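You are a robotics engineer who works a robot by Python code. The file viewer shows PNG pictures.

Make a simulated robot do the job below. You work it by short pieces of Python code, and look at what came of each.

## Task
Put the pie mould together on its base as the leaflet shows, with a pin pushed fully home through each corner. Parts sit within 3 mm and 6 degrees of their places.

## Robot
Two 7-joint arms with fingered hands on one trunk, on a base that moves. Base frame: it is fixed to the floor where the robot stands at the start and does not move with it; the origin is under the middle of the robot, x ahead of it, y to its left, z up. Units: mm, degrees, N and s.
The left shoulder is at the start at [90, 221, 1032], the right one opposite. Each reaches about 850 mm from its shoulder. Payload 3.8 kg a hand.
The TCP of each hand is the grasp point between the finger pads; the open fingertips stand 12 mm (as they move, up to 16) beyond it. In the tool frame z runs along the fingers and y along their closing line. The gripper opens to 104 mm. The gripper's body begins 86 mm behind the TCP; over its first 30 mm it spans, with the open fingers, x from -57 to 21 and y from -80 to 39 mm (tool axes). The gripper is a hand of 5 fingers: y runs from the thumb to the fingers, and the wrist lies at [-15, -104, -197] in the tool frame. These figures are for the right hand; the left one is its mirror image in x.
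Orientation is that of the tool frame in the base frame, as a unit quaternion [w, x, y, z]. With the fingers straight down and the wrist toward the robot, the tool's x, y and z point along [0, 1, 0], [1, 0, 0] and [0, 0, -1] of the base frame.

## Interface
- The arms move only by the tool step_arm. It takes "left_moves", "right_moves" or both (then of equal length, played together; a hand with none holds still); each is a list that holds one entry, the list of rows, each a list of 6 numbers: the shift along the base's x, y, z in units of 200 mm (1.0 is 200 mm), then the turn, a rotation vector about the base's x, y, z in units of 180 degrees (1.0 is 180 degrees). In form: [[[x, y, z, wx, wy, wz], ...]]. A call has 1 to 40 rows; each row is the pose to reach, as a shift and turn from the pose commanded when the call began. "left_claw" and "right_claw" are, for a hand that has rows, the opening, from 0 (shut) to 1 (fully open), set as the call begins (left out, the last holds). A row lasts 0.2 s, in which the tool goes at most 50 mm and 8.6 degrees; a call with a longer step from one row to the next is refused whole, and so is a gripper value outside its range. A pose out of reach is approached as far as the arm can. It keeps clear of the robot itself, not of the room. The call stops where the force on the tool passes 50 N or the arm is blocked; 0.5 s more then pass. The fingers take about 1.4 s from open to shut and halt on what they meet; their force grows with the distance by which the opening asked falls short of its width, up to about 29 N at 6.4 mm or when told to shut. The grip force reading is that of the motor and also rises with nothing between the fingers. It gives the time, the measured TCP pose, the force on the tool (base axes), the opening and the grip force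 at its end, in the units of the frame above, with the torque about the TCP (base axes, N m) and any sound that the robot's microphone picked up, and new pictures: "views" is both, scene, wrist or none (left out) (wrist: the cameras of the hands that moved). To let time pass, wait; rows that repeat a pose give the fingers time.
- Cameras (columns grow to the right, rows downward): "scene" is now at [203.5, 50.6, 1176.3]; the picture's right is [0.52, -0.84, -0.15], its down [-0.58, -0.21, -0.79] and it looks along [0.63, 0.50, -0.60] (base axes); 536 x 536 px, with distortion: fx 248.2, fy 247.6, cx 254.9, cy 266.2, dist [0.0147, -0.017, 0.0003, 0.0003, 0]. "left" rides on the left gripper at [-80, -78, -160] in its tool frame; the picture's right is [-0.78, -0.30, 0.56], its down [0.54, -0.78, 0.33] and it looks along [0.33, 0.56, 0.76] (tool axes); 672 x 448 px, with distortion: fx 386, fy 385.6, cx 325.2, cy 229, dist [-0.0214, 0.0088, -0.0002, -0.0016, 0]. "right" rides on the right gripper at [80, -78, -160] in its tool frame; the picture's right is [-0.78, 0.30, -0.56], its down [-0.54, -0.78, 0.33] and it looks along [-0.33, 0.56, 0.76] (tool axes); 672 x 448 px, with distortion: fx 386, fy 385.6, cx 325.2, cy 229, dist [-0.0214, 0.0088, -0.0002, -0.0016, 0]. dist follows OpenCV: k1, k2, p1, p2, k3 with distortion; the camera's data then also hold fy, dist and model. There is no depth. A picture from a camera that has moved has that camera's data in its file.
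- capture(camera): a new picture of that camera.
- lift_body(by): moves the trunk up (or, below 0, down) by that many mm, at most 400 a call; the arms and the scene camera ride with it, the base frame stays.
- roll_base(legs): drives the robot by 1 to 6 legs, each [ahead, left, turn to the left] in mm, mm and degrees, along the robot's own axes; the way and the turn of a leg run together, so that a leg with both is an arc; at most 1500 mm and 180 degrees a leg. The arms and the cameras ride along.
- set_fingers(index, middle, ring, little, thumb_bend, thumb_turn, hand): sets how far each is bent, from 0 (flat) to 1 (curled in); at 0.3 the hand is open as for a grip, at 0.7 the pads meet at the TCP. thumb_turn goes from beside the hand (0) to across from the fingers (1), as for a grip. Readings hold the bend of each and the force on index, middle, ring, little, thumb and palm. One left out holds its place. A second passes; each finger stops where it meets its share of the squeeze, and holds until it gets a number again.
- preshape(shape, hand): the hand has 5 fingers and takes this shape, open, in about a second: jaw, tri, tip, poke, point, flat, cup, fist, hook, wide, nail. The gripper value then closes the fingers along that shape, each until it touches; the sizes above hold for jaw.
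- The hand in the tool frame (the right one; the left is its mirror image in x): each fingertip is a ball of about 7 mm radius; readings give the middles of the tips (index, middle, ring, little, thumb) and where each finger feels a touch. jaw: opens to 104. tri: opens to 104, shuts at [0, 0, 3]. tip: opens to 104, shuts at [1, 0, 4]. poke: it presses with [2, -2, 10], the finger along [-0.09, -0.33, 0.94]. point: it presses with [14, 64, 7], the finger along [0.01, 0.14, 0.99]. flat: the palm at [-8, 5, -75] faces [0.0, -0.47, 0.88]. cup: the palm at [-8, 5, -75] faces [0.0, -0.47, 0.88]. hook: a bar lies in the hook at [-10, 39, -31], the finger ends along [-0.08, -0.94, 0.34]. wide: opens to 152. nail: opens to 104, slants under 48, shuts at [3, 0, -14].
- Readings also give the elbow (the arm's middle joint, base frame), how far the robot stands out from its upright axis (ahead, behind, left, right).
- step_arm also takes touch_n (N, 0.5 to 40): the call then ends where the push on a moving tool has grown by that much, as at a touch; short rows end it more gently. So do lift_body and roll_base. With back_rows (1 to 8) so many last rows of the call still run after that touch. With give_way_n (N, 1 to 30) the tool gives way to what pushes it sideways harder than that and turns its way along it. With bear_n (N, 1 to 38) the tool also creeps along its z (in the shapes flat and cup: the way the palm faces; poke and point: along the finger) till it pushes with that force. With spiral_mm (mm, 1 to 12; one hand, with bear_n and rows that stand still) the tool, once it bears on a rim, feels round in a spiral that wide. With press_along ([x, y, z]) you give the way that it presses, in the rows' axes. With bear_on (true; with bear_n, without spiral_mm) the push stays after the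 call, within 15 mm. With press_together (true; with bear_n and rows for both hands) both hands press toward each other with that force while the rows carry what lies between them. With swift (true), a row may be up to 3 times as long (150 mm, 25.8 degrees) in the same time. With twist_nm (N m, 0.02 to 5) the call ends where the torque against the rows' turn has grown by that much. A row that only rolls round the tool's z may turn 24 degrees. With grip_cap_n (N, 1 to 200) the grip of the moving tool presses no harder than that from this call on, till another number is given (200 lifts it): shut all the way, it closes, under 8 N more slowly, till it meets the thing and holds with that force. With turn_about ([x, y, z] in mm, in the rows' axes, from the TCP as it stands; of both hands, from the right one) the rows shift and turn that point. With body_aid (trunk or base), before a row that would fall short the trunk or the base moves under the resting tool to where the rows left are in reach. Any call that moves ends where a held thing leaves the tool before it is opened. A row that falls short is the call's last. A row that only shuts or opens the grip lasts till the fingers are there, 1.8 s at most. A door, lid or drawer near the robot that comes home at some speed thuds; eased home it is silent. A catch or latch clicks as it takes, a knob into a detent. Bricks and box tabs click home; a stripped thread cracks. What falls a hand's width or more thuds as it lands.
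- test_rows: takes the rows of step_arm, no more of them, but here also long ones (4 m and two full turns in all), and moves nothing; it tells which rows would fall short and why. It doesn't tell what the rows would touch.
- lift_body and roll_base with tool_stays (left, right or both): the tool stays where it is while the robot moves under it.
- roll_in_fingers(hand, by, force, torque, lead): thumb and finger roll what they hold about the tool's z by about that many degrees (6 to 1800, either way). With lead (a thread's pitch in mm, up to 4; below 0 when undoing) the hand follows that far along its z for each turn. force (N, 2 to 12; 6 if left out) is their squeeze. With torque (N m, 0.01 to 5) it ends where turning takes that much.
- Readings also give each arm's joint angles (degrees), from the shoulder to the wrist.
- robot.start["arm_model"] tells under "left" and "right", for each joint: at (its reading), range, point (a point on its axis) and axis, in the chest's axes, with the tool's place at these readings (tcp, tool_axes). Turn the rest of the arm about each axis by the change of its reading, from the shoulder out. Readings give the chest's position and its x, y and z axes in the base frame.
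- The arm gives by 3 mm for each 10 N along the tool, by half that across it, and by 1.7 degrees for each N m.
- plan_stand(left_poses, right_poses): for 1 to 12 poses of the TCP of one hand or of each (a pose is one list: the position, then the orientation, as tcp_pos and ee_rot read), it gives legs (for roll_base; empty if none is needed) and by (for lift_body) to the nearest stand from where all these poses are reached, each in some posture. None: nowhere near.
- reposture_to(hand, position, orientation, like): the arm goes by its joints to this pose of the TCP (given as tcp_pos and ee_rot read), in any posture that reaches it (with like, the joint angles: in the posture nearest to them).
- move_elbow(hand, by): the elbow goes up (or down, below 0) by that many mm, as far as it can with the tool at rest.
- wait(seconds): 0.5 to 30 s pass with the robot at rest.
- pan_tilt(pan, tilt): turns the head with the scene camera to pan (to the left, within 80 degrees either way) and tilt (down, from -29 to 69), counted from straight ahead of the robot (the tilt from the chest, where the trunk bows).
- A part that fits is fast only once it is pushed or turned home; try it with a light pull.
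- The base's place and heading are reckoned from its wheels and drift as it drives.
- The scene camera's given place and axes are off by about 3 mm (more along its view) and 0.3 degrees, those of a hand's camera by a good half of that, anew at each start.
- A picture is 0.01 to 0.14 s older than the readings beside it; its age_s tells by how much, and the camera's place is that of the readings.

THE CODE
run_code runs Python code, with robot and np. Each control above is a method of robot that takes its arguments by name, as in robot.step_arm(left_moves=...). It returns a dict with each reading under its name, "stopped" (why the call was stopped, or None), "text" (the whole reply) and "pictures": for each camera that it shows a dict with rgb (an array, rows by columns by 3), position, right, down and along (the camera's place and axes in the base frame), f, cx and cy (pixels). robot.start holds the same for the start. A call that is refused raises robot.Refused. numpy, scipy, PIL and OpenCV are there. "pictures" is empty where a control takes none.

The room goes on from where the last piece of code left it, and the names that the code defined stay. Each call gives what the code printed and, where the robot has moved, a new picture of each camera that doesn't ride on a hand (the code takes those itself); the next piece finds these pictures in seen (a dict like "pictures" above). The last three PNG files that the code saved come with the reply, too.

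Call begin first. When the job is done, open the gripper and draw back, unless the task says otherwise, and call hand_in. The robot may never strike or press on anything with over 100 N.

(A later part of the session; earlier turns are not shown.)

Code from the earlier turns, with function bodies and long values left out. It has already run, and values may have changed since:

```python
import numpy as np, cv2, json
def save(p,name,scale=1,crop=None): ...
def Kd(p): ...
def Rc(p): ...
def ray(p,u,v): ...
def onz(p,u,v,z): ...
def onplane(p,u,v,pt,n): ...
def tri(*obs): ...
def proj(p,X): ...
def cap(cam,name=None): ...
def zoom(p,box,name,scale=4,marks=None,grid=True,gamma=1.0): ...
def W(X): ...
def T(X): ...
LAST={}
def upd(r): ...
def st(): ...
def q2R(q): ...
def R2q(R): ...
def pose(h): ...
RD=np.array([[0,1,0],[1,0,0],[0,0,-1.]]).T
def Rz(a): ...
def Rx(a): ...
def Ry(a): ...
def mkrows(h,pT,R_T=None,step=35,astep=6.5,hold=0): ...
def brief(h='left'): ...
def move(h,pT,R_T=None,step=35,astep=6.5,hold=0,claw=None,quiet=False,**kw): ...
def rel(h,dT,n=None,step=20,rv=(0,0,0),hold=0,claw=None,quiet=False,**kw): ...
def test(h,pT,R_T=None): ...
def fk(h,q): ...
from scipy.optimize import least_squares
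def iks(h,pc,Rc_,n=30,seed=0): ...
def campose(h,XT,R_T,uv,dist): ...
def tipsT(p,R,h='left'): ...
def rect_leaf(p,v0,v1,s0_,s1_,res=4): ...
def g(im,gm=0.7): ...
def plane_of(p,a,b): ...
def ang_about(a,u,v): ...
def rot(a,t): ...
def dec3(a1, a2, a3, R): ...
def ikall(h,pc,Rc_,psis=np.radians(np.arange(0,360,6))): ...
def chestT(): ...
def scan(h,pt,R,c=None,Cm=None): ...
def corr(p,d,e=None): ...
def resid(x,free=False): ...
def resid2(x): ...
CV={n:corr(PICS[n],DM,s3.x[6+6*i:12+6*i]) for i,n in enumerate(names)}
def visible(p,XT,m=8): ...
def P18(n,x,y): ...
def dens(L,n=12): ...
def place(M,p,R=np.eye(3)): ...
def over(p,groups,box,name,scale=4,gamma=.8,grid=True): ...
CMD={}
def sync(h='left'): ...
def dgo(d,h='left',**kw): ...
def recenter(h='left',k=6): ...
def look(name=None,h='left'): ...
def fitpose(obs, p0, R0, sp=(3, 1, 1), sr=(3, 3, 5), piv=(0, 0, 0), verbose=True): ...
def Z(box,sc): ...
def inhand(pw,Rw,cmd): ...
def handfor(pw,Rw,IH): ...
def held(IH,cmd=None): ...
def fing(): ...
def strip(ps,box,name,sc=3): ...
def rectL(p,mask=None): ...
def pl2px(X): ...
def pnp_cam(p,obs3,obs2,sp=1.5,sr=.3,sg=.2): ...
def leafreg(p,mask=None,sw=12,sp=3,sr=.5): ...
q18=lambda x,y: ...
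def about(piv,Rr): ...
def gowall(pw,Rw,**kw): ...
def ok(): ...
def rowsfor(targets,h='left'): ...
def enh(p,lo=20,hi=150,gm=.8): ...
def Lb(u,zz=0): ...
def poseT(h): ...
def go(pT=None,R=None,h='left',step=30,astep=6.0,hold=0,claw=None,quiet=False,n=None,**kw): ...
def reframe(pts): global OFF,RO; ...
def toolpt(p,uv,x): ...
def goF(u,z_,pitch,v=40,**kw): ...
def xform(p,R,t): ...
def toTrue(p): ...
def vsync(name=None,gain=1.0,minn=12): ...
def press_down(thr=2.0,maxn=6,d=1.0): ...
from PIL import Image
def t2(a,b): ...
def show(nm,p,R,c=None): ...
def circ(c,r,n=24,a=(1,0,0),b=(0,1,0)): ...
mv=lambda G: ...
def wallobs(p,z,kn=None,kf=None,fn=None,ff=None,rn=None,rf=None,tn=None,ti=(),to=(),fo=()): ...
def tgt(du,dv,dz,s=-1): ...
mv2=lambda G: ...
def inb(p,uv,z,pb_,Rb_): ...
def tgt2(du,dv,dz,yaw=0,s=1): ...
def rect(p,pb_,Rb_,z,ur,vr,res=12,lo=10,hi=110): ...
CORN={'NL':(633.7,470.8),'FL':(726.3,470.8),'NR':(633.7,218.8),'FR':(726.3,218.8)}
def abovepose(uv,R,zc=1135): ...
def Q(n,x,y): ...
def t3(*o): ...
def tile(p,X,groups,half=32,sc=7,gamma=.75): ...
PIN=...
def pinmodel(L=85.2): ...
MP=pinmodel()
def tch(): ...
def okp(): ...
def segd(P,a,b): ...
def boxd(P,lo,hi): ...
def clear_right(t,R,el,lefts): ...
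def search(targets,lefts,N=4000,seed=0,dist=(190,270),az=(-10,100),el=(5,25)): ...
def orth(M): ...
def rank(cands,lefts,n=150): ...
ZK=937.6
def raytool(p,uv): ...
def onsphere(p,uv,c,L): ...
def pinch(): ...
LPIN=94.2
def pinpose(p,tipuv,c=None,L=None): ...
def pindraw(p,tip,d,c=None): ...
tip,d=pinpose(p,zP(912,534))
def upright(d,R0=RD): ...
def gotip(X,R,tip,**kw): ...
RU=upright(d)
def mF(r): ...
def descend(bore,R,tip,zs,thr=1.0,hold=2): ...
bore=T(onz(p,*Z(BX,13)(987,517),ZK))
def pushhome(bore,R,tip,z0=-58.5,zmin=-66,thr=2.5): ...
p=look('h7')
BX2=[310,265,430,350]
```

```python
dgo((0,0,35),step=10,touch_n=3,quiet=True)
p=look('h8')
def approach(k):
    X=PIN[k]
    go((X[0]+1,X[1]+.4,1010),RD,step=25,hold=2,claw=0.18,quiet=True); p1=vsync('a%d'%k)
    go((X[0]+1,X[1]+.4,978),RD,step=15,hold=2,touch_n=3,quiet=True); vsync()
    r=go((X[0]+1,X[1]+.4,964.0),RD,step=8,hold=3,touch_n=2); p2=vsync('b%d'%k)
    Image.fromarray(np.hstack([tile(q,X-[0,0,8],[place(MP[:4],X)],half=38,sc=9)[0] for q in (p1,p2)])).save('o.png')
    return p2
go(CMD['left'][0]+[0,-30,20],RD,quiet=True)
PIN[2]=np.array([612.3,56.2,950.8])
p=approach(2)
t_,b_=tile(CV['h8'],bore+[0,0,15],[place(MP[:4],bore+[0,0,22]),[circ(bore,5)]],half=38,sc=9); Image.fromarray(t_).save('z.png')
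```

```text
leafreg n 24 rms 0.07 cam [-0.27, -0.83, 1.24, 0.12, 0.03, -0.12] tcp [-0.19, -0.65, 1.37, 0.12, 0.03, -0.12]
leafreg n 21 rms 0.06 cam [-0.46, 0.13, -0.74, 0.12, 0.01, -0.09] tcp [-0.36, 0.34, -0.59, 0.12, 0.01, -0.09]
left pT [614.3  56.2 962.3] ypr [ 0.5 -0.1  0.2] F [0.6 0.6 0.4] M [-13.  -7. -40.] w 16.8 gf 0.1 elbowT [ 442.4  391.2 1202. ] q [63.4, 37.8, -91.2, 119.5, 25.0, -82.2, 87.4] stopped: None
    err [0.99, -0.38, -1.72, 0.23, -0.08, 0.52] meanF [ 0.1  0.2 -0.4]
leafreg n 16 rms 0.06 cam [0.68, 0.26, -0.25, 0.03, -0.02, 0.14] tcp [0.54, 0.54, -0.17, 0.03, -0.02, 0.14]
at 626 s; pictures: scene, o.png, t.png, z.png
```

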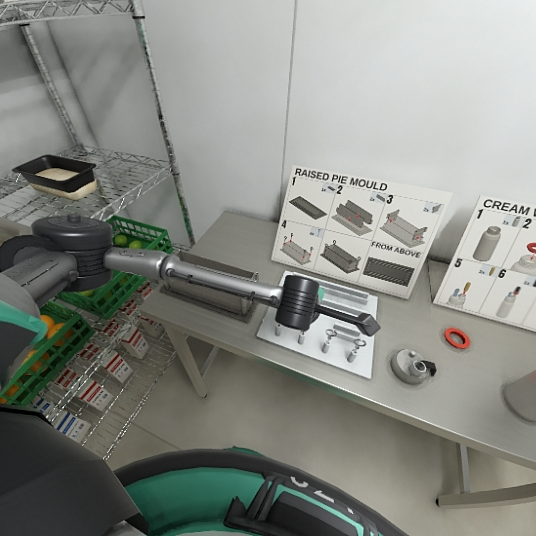

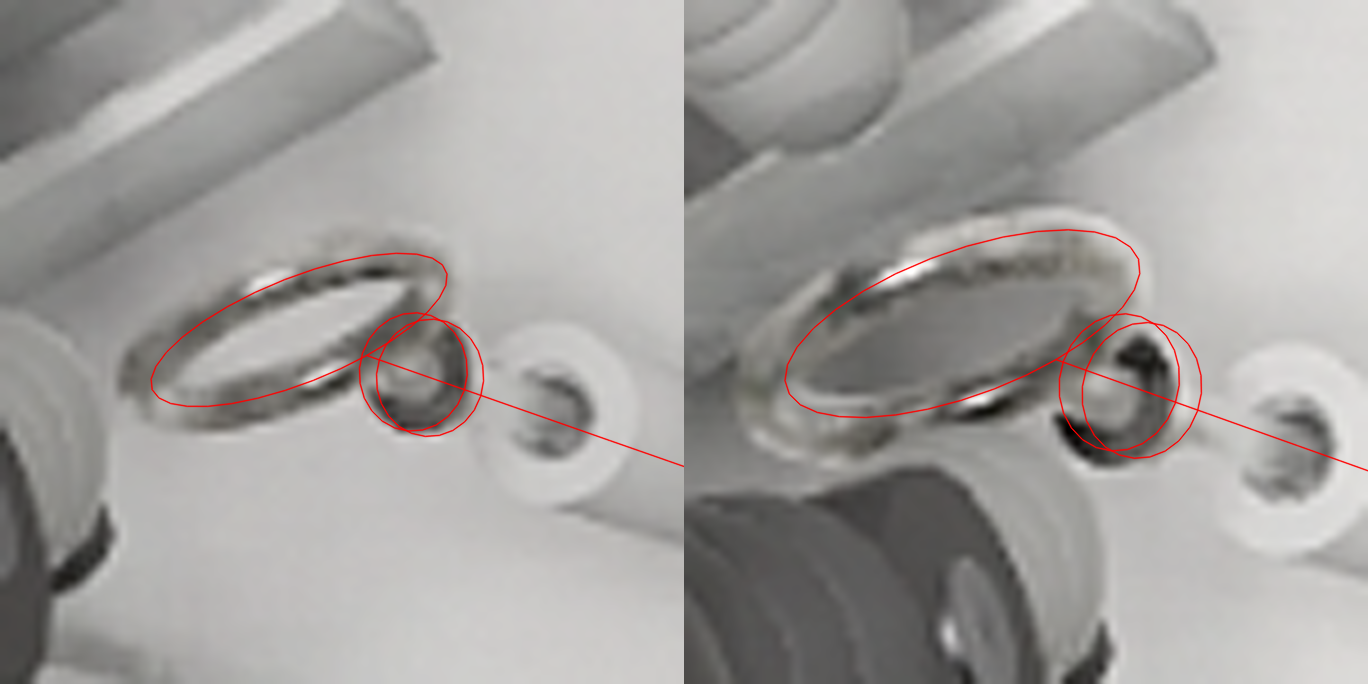

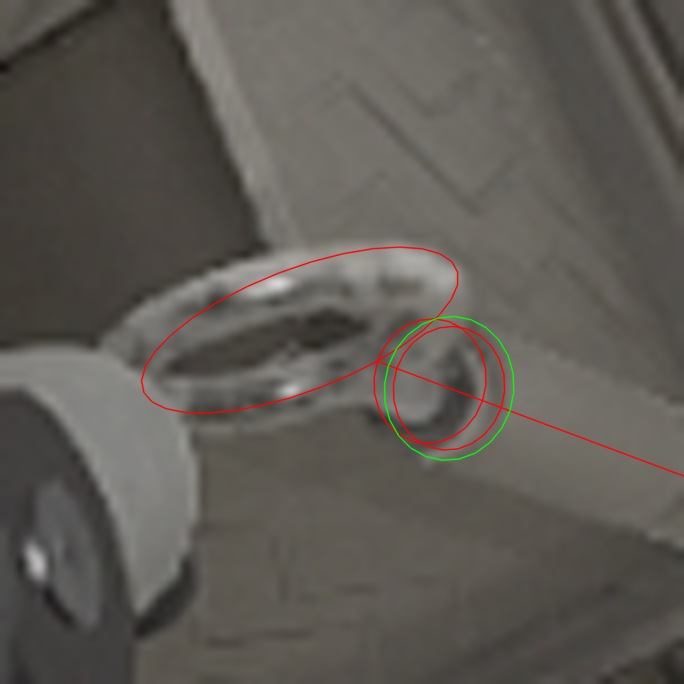

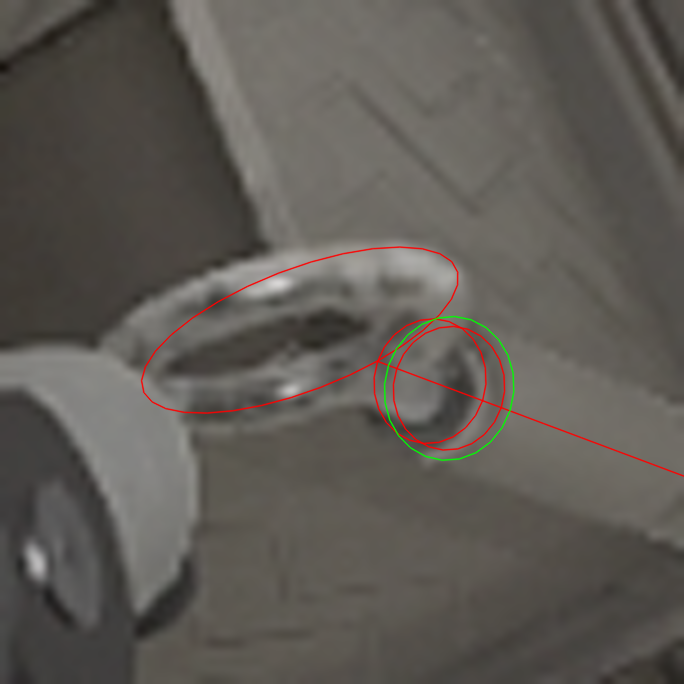

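```python
def pick(k,dv=0,du=0,z=964.0):
    X=PIN[k]+[du,dv,0]
    go((X[0]+1,X[1]+.4,z),RD,hold=2,quiet=True)
    r=go(hold=10,claw=0.0,grip_cap_n=4,quiet=True); tch()
    upd(robot.wait(seconds=1.5)); tch(); assert okp()
    dgo((0,0,25),step=8,hold=1,quiet=True); tch(); assert okp()
    upd(robot.wait(seconds=2)); tch(); assert okp()
    dgo((0,0,30),step=7,quiet=True); tch(); assert okp()
    dgo((0,0,55),step=12,quiet=True); tch(); assert okp()
def carry(c,name):
    go((CORN[c][0]+3.5,CORN[c][1]+1.5,1074),RD,step=12,hold=4); 
    cs=[]
    for i in range(3): cs.append(pinch()); upd(robot.wait(seconds=0.5))
    tch(); assert okp()
    p=vsync(name); zoom(p,[320,275,460,375],'z.png',scale=10,grid=False,gamma=.7)
    return p,np.mean(cs,0)
pick(2,dv=0.7,du=-0.2)
p,PC=carry('FR','i2'); print(PC)
```

```text
touch [[-0.5, 1.2, 1.4], None, None, None, [-0.7, -2.6, 1.6]] F 5.1 5.4 tips [-2.4, 4.6, 3.9] [-0.7, -7.5, 3.3]
   touch [[-0.6, 0.9, 1.2], None, None, None, [-1.2, -2.9, 0.2]] F 5.1 5.5 tips [-2.4, 4.6, 3.9] [-0.7, -7.5, 3.3]
   touch [[-1.3, 0.4, 1.8], None, None, None, [-1.0, -2.4, 1.3]] F 5.0 5.3 tips [-2.4, 4.6, 3.9] [-0.7, -7.5, 3.3]
   touch [[-0.6, 0.4, 0.2], None, None, None, [-0.4, -3.9, -0.3]] F 4.0 4.4 tips [-2.4, 4.6, 3.9] [-0.3, -7.2, 3.0]
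   touch [[-2.3, 1.3, -3.1], None, None, None, [-1.3, -0.8, -4.3]] F 3.8 3.6 tips [-2.0, 3.2, 3.4] [0.2, -3.8, 1.9]
   touch [[-2.0, 1.6, -1.9], None, None, None, [-1.5, -1.3, -4.6]] F 3.7 3.7 tips [-2.0, 3.2, 3.4] [-0.1, -4.8, 2.2]
left pT [ 728.9  219.  1072.4] ypr [ 0.2  0.1 -0.2] F [-0.4 -0.5 -0.6] M [-7. 13.  0.] w 0.0 gf 3.8 elbowT [ 394.6  468.5 1265.7] q [71.9, 58.2, -75.8, 109.9, 50.4, -68.6, 55.6] stopped: None
    err [-0.89, -1.31, -1.58, -0.16, 0.06, 0.2] meanF [ 0.1 -0.3 -0.2]
   touch [[-1.9, 1.5, -2.0], None, None, None, [-1.6, -0.8, -3.0]] F 3.6 3.4 tips [-2.0, 3.2, 3.4] [-1.7, -3.8, 3.2]
leafreg n 24 rms 0.07 cam [-0.29, -0.87, -0.05, -0.07, 0.12, 0.02] tcp [-0.68, -1.04, -0.32, -0.07, 0.12, 0.02]
[-2.2 -0.1 -3.3]
at 643 s; pictures: scene, z.png
```

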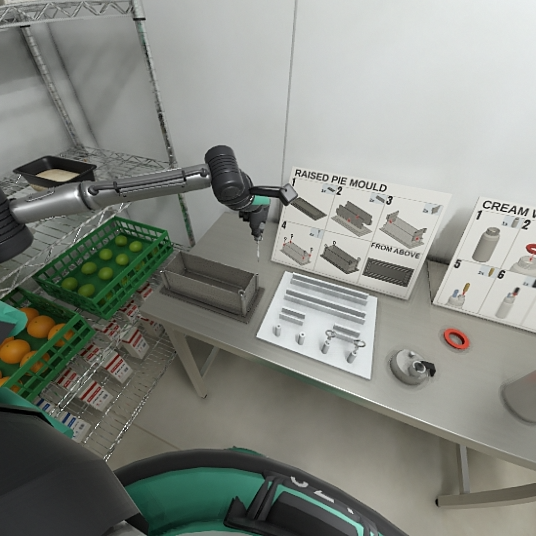

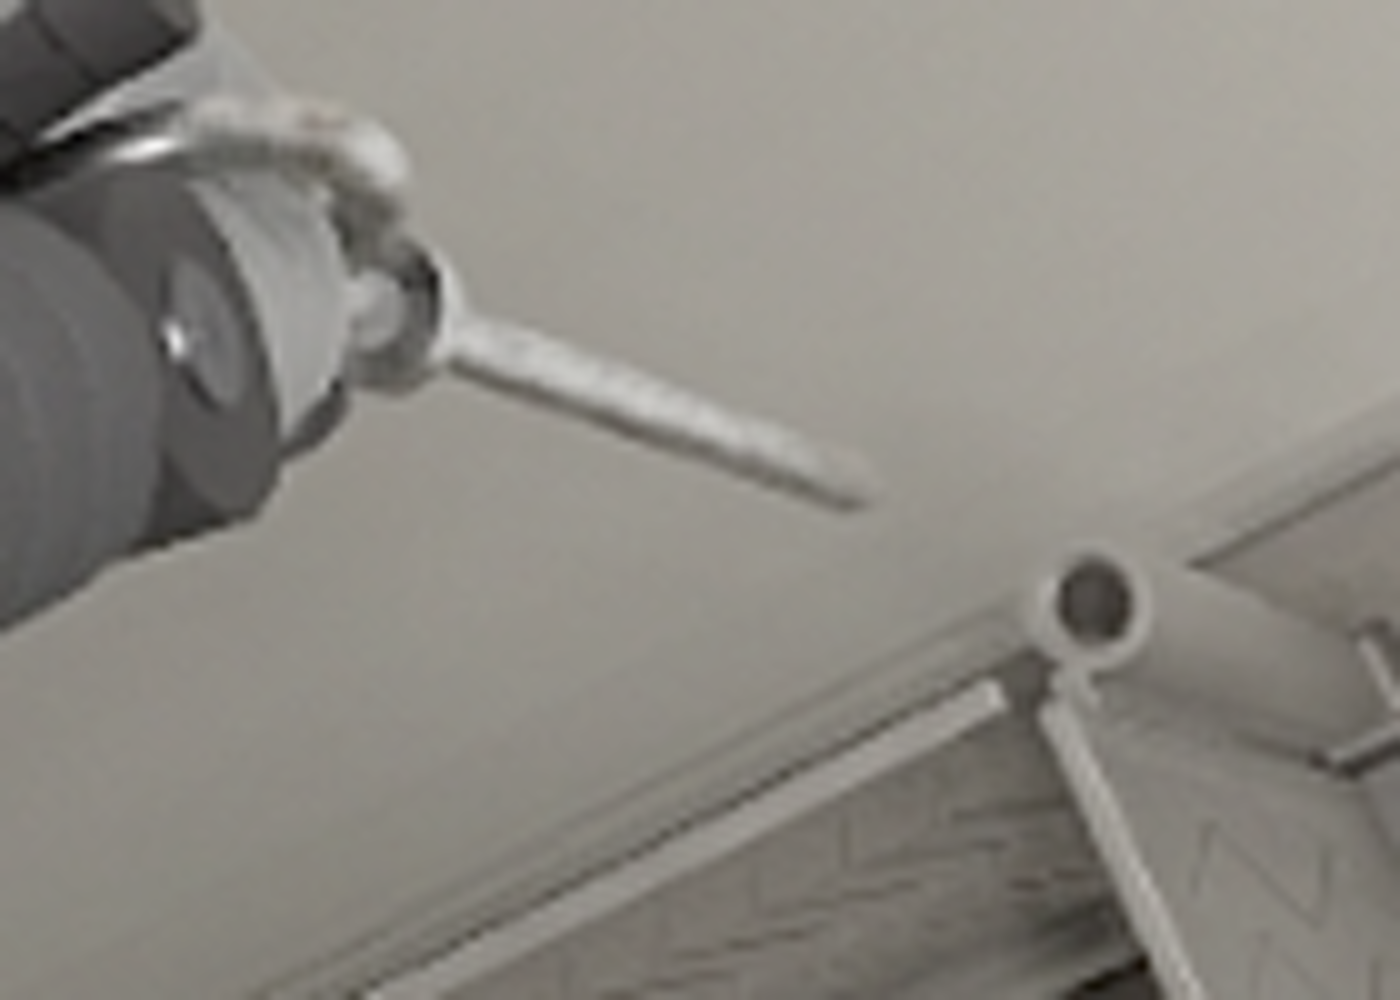

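```python
def fitpin(p,coluv,tipuv,c0,sc=(.7,.7,1.0)):
    pc,R=p['cmd']
    def un(x): c=c0+x[:3];d=np.array([x[3],x[4],1.]);d/=np.linalg.norm(d);return c,d
    def f_(x):
        c,d=un(x);return np.r_[(proj(p,W(pc+R@(c+30.0*d)))-coluv)/.6,(proj(p,W(pc+R@(c+LPIN*d)))-tipuv)/.4,x[:3]/sc]
    s=least_squares(f_,np.zeros(5));c,d=un(s.x);print('c',c,'tilt',np.degrees(d[:2]),'tip',c+LPIN*d,'res',s.fun);return c,d,c+LPIN*d
BX=[320,275,460,375]; zP=Z(BX,10)
PC,d,tip=fitpin(p,zP(387,316),zP(851,485),np.array([-2,0,-4.2]))
bore=T(onz(p,*zP(1091,599),ZK)); print('bore',bore)
over(p,[pindraw(p,tip,d),[circ(bore,5),circ(bore,3),np.array([bore,bore+[0,0,40]])]],BX,'o.png',scale=10,gamma=.7,grid=False)
RU=upright(d)
gotip(bore+[0,0,10],RU,tip,step=6,hold=3,touch_n=1.5); tch()
p=look('i3')
BX1=[330,285,440,355]
zoom(p,BX1,'z.png',scale=13,grid=False,gamma=.7)
over(p,[pindraw(p,tip,d),[circ(bore,5),circ(bore,3),np.array([bore,bore+[0,0,10]])]],BX1,'o2.png',scale=13,gamma=.7,grid=False)
```

```text
c [-1.5 -0.3 -4.4] tilt [-0.  -0.3] tip [-1.5 -0.9 89.8] res [ 0.3 -0.5 -0.1  0.1  0.7 -0.5 -0.2]
bore [725.9 218.2 937.6]
left pT [ 725.8  219.3 1037.2] ypr [ 0.  -0.3  0.1] F [ 0.3  0.5 -0.2] M [ -6. -19.  30.] w 0.0 gf 4.0 elbowT [ 391.   468.1 1261.4] q [69.5, 58.2, -79.2, 109.4, 45.9, -64.5, 58.4] stopped: None
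    err [-0.46, -0.44, -0.22, 0.11, 0.03, 0.04] meanF [ 0.2 -0.2  0.1]
   touch [[-1.9, 1.5, -2.0], None, None, None, [-1.6, -0.8, -3.0]] F 0.1 0.0 tips [-2.1, 1.9, 4.0] [-0.4, -5.3, 2.4]
at 645 s; pictures: scene, o.png, z.png, o2.png
```

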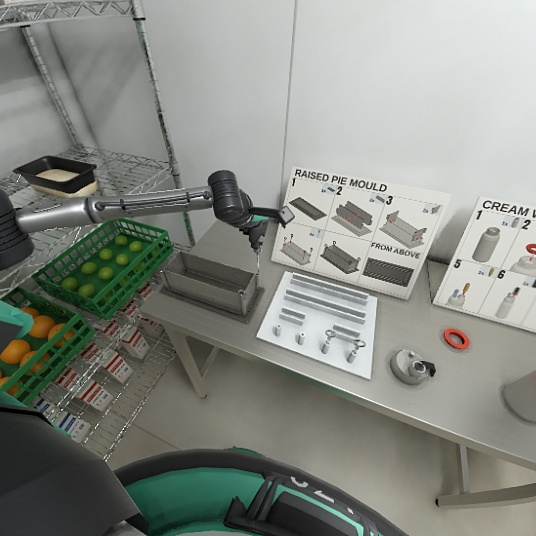

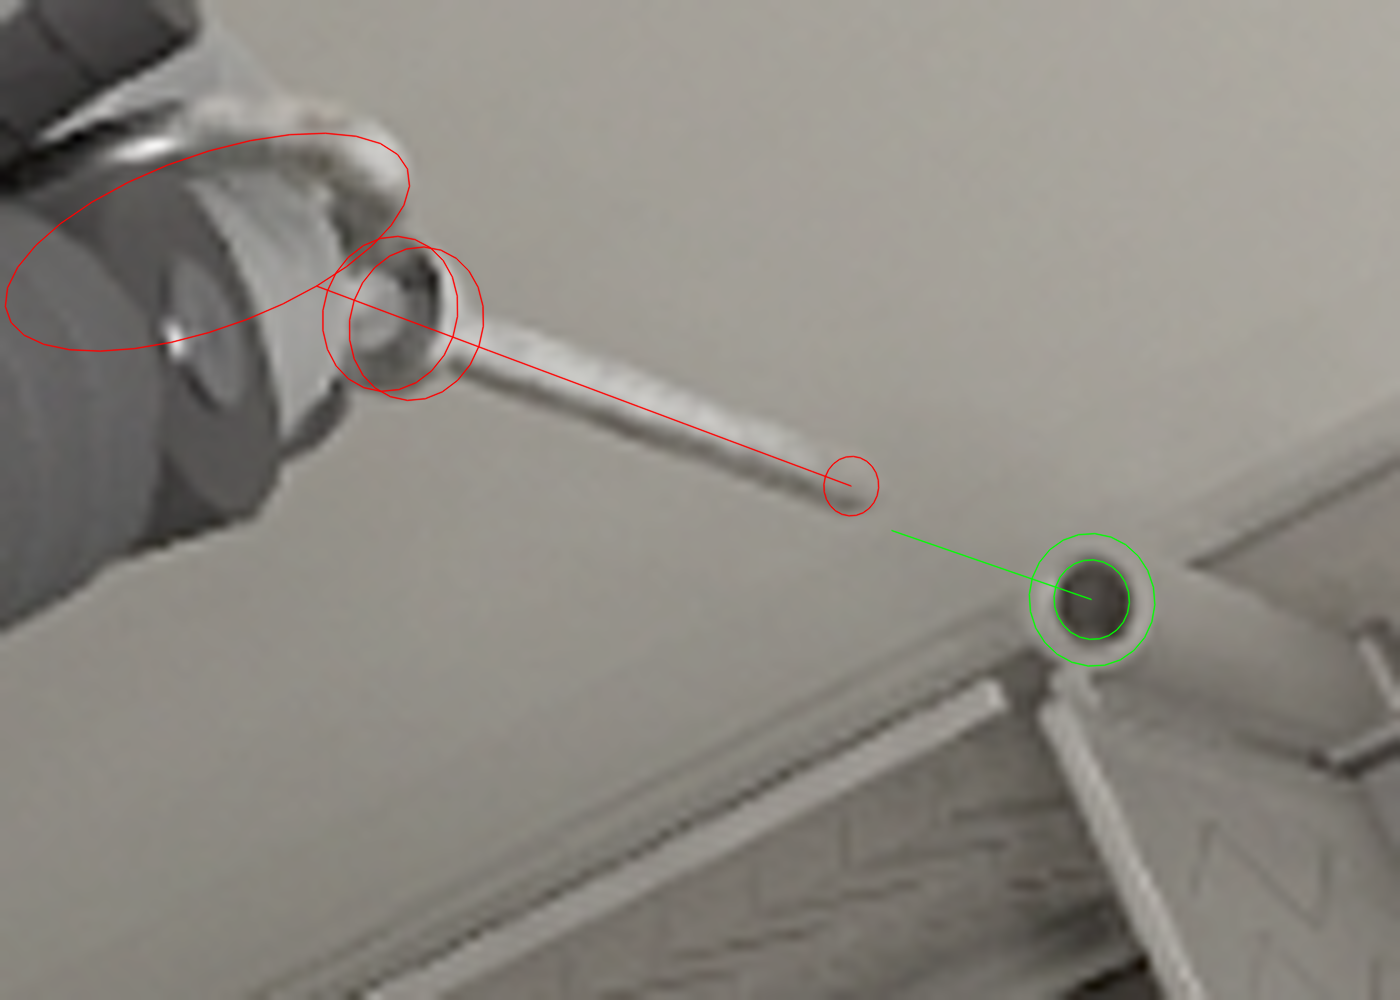

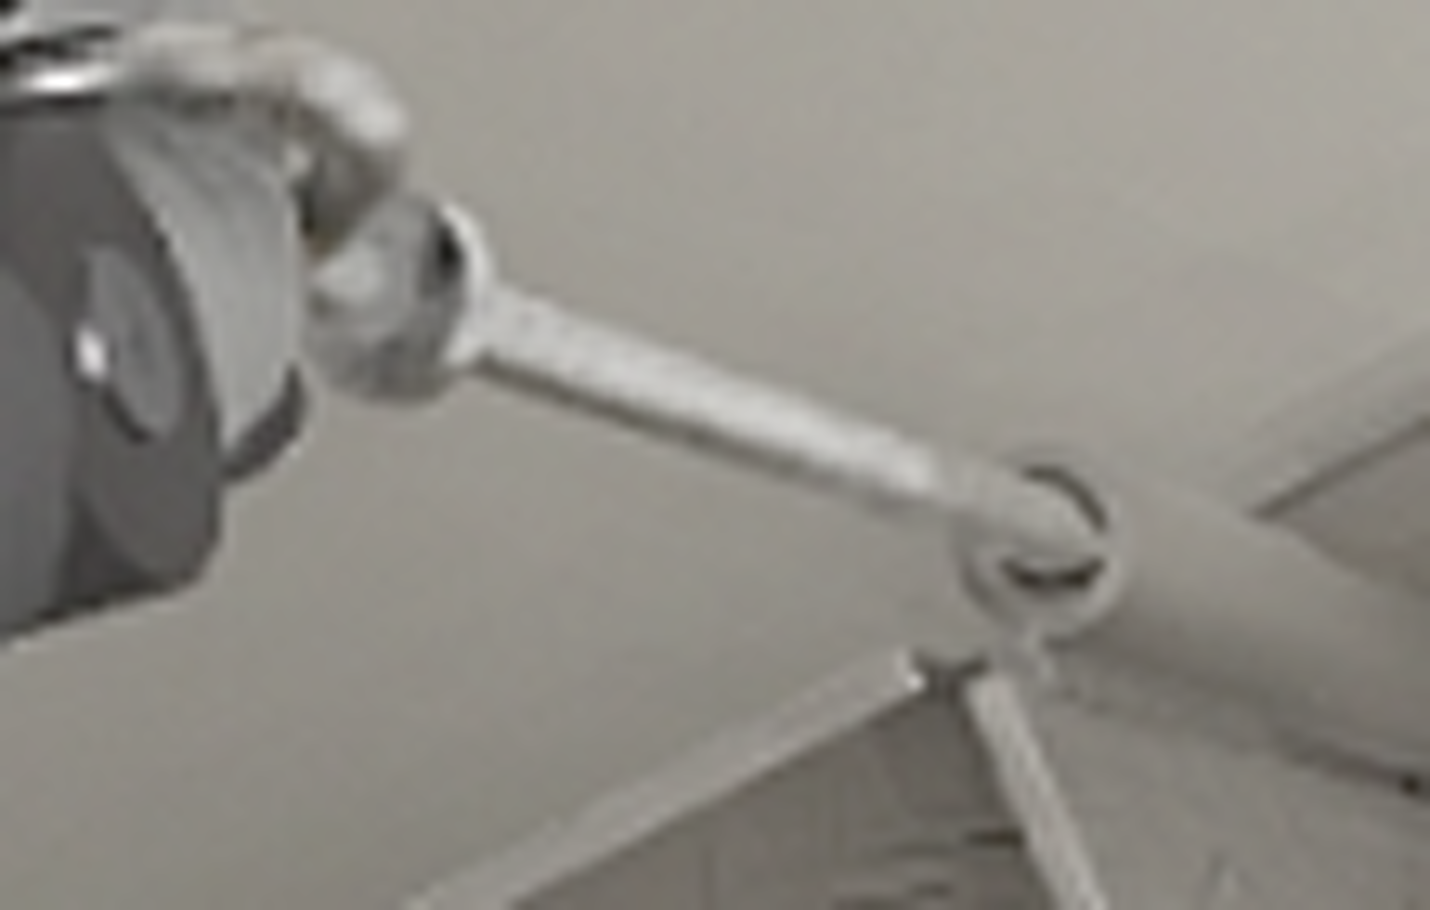

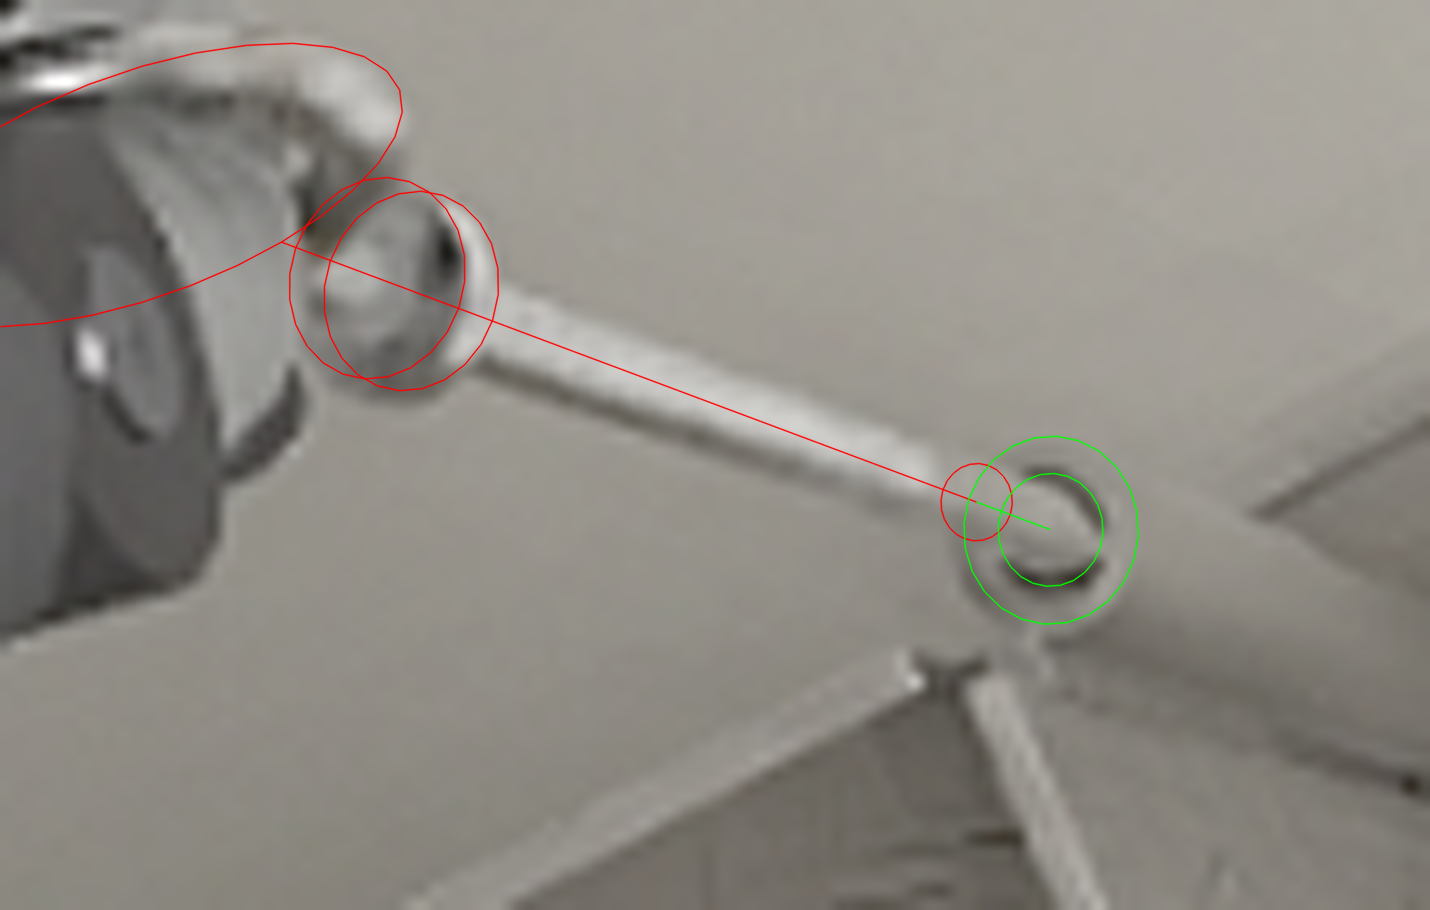

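```python
ps=[]
for i in range(4):
    ps.append(look('i4%d'%i)); upd(robot.wait(seconds=0.5+0.13*i))
fing()
Image.fromarray(np.vstack([np.hstack([cv2.resize((255*(q['rgb'][285:355,330:440]/255.)**.7).astype(np.uint8),None,fx=6.5,fy=6.5,interpolation=cv2.INTER_CUBIC) for q in ps[j:j+2]]) for j in (0,2)])).save('s.png')
```

```text
tips [[-2.1, 1.9, 4.0], [8.6, -4.0, -54.4], [25.9, -4.7, -62.9], [36.9, -7.2, -68.3], [-0.4, -5.3, 2.4]] F [0.1, 0.1, 0.0, 0.0, 0.0, 0.0] w 0.0 bend [0.7, 0.98, 1.0, 1.0, 0.71, 1.0]
at 648 s; pictures: scene, s.png
```

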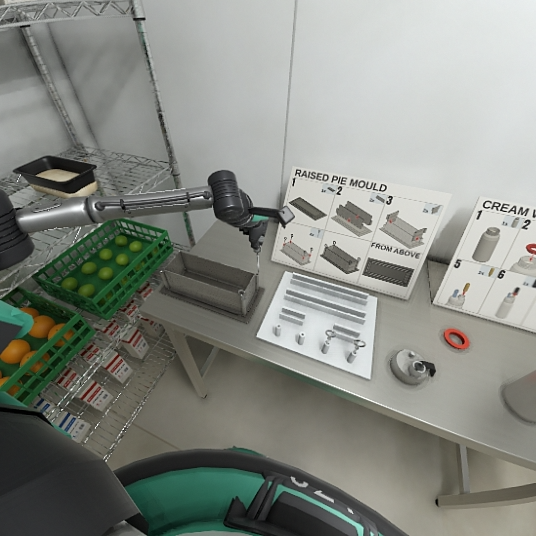

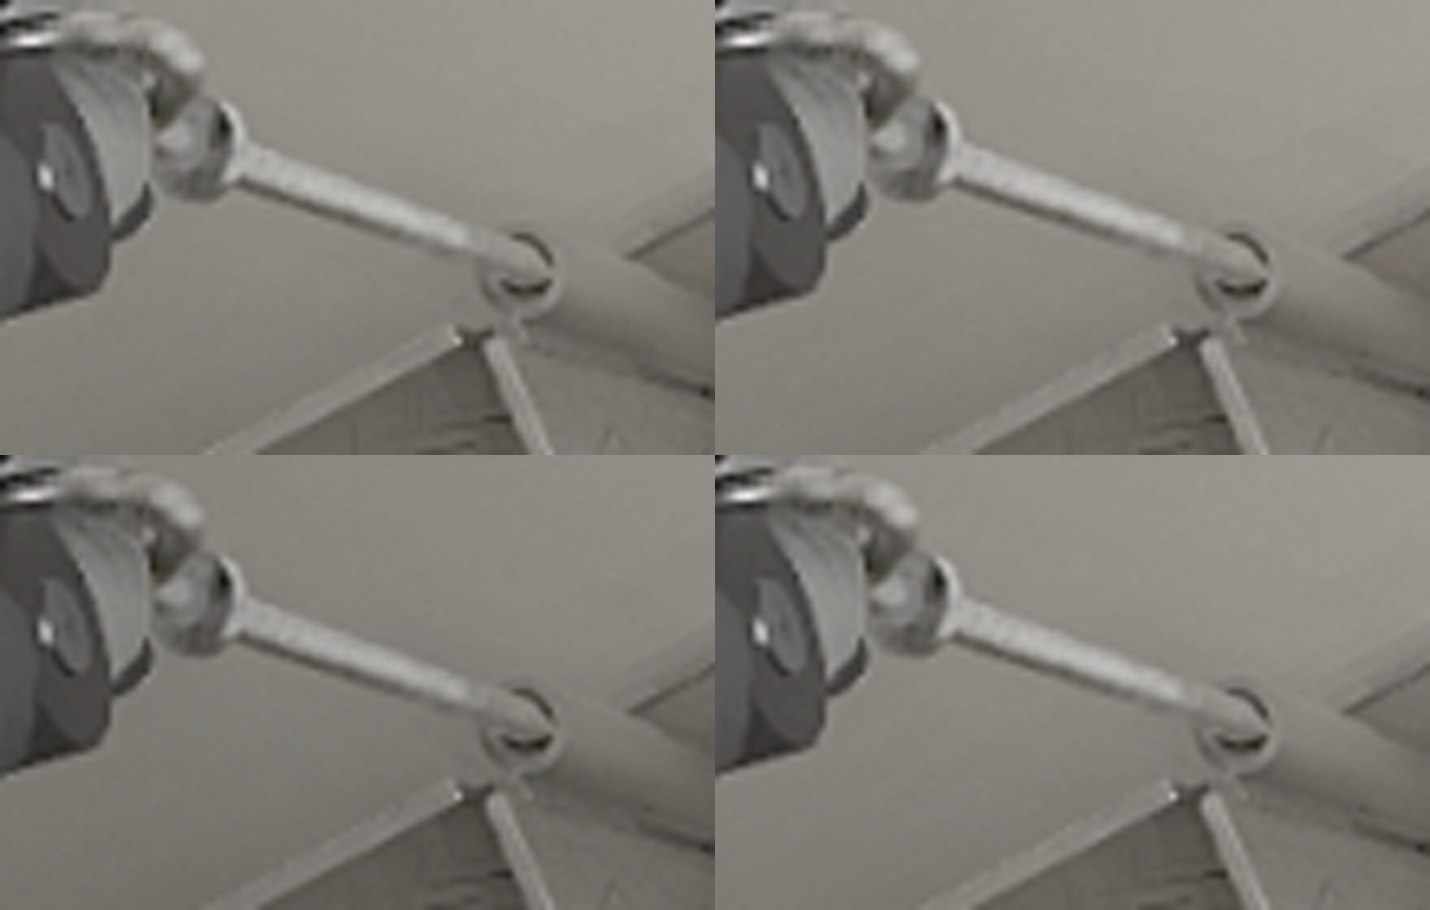

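```python
p=CV['i43']; zP=Z(BX1,13)
PC,d,tip=fitpin(p,zP(383,294),zP(1073,533),np.array([-0.7,-1.0,-5.2]),sc=(1.2,.8,1.0))
bore=T(onz(p,*zP(1046,535),ZK)); print('bore',bore)
over(p,[pindraw(p,tip,d),[circ(bore,5),circ(bore,3),np.array([bore,bore+[0,0,10]])]],BX1,'o.png',scale=13,gamma=.7,grid=False)
gotip(bore+[0,0,11],RU,tip,n=4,hold=4); tch()
upd(robot.wait(seconds=1))
p=look('i5')
zoom(p,BX1,'z.png',scale=13,grid=False,gamma=.7)
over(p,[pindraw(p,tip,d),[circ(bore,5),circ(bore,3),np.array([bore,bore+[0,0,11]])]],BX1,'o2.png',scale=13,gamma=.7,grid=False)
```

```text
c [-0.3 -0.6 -5.6] tilt [-3.5 -2.8] tip [-6.  -5.2 88.3] res [ 0.3  0.2 -0.1 -0.1  0.3  0.5 -0.4]
bore [725.7 218.6 937.6]
left pT [ 731.5  225.7 1037. ] ypr [ 0.  -0.3  0.1] F [-0.2  0.5  0.7] M [ 6. 19. 40.] w 0.0 gf 3.9 elbowT [ 388.2  469.4 1259.7] q [69.5, 58.4, -79.0, 108.4, 46.4, -63.8, 57.3] stopped: None
    err [1.07, 1.1, 0.1, 0.11, 0.03, 0.04] meanF [ 0.  -0.2 -0.1]
   touch [[-1.9, 1.5, -2.0], None, None, None, [-1.6, -0.8, -3.0]] F 0.0 0.1 tips [-2.1, 1.9, 4.0] [-0.4, -5.3, 2.4]
at 650 s; pictures: scene, o.png, z.png, o2.png
```

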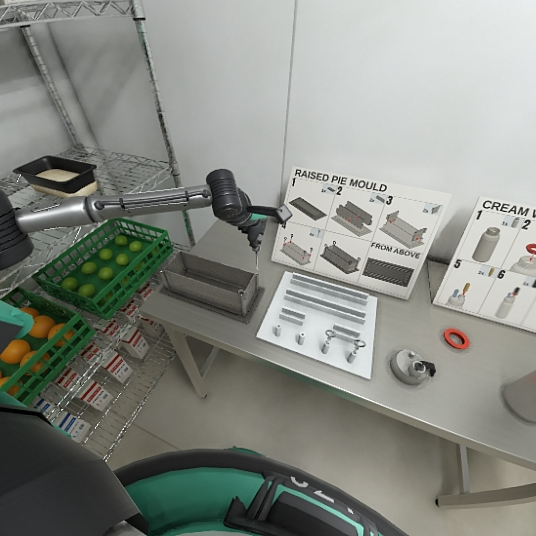

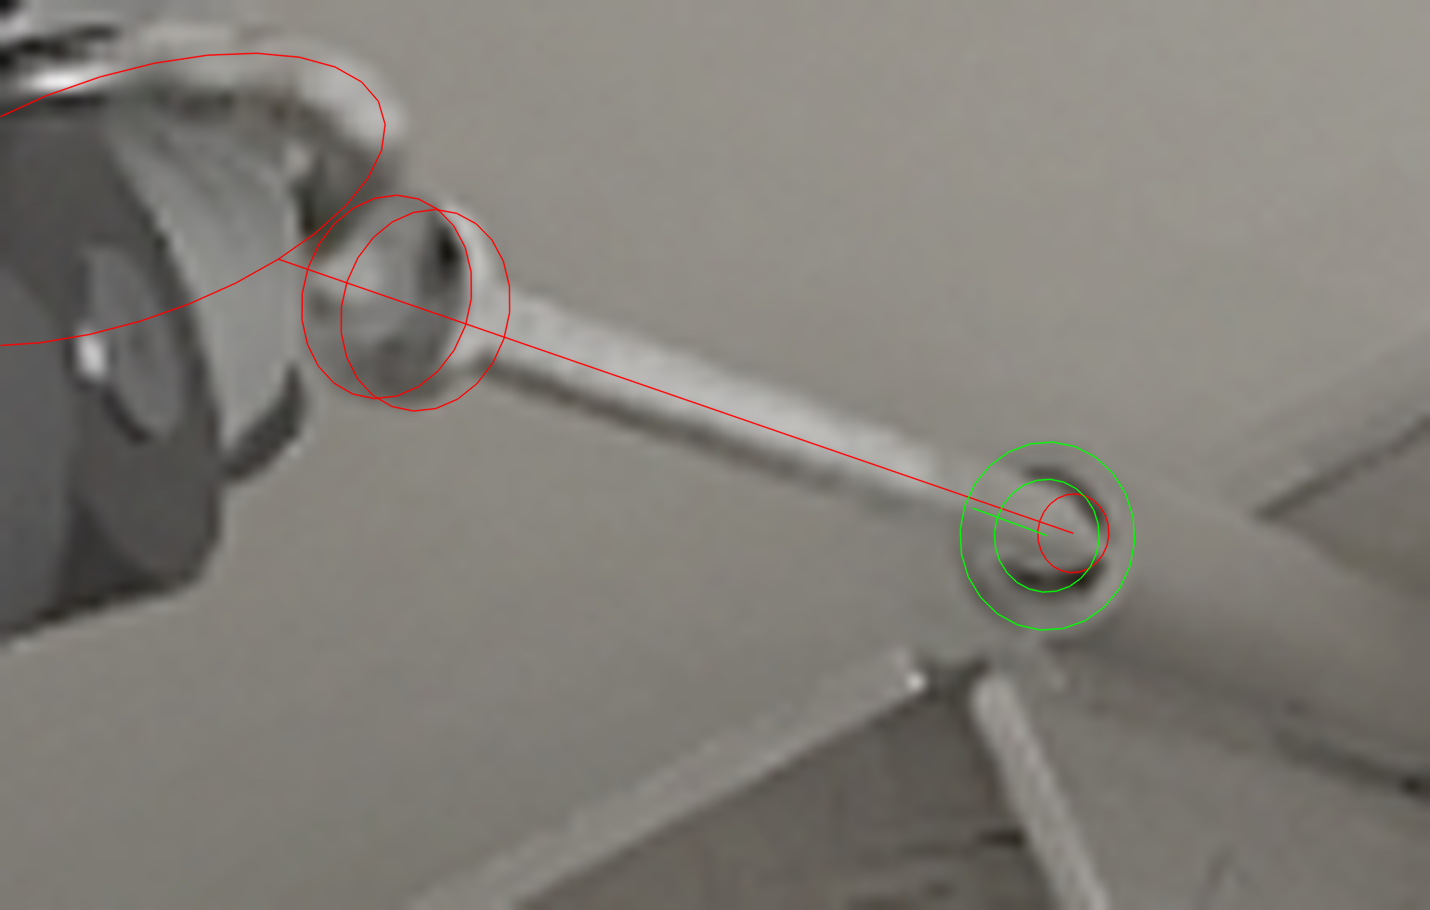

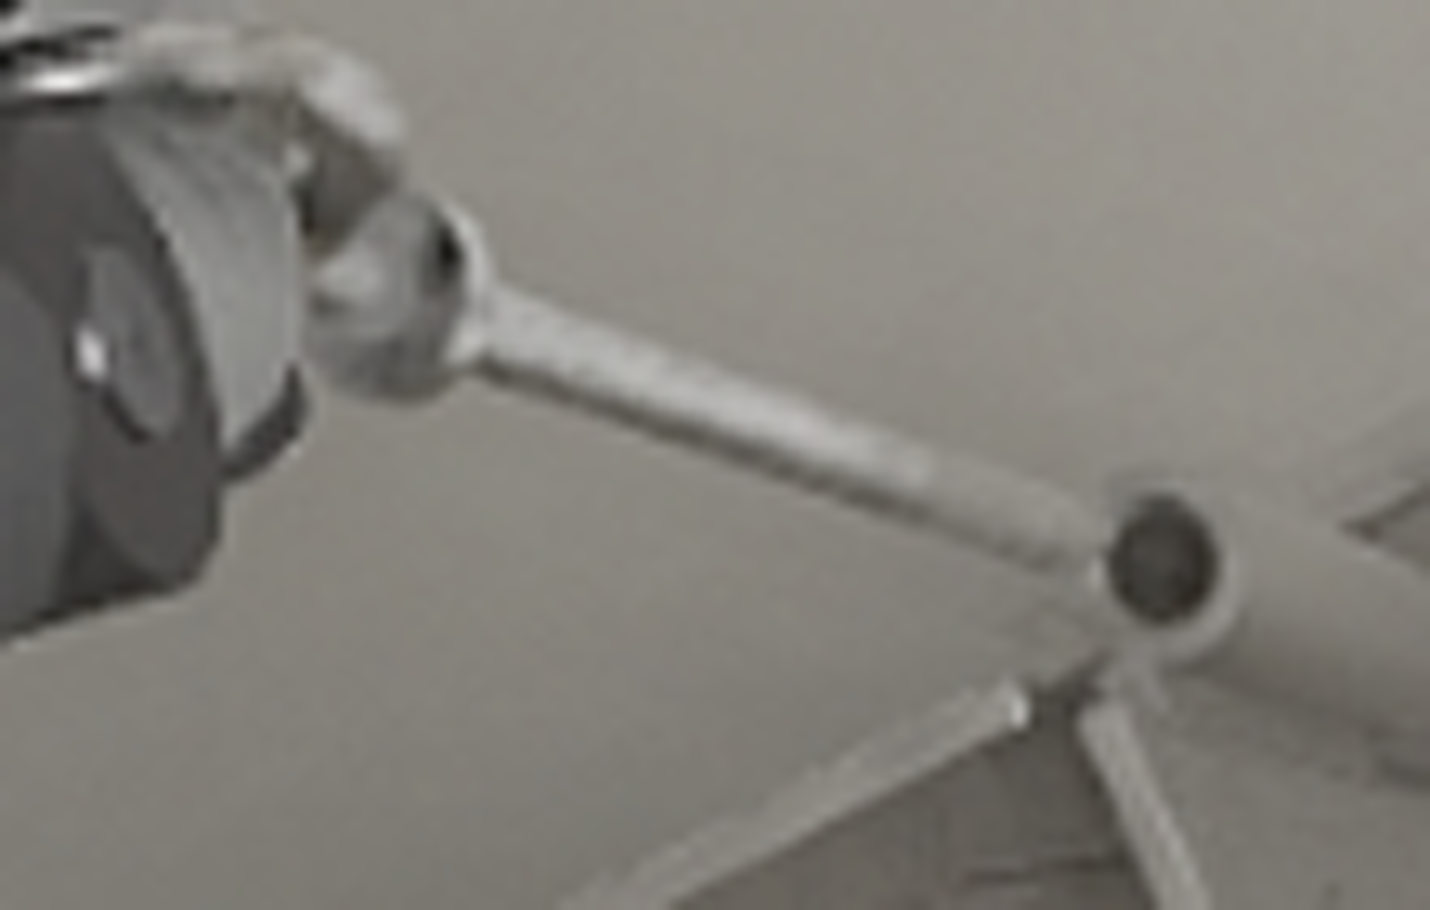

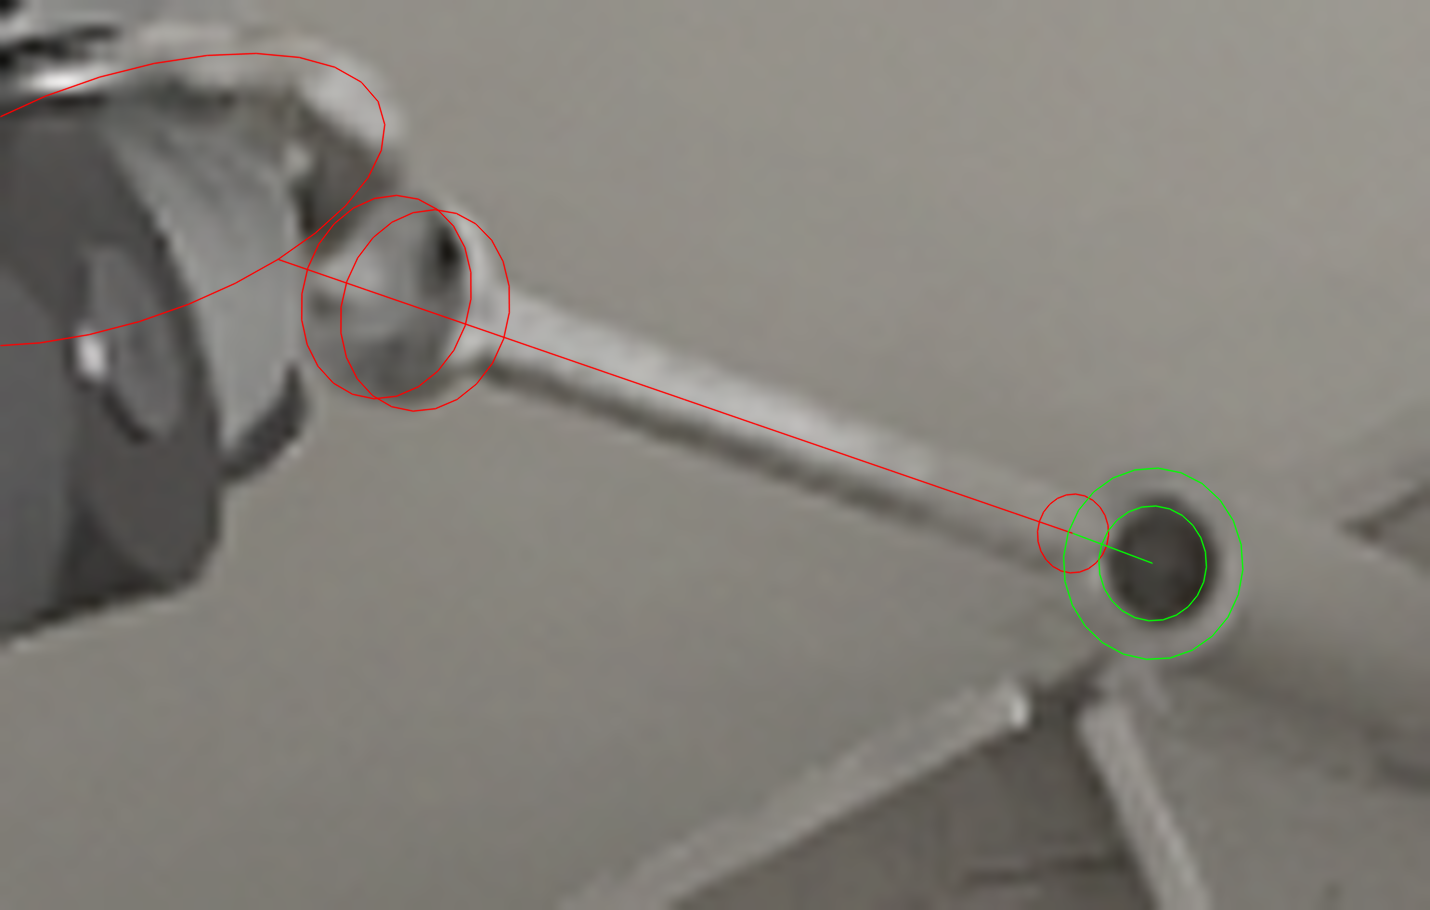

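```python
bore=T(onz(p,*zP(1159,561),ZK)); print('bore',bore)
okk=descend(bore,RU,tip,[6,2,-2,-6])
p=look('i6')
over(p,[pindraw(p,tip,d),[circ(bore,5)]],BX1,'o2.png',scale=13,gamma=.7,grid=False)
```

```text
bore [725.6 218.2 937.6]
  z 6 F [-0.   0.1 -0.4] touch [-1.9, 1.5, -2.0] [-1.6, -0.8, -3.0]
  z 2 F [ 0.1 -0.1 -0.3] touch [-1.9, 1.5, -2.0] [-1.6, -0.8, -3.0]
  z -2 F [-0.2  0.2 -0.1] touch [-1.9, 1.5, -2.0] [-1.6, -0.8, -3.0]
  z -6 F [-0.2 -0.3 -0.1] touch [-1.9, 1.5, -2.0] [-1.6, -0.8, -3.0]
at 654 s; pictures: scene, o2.png
```

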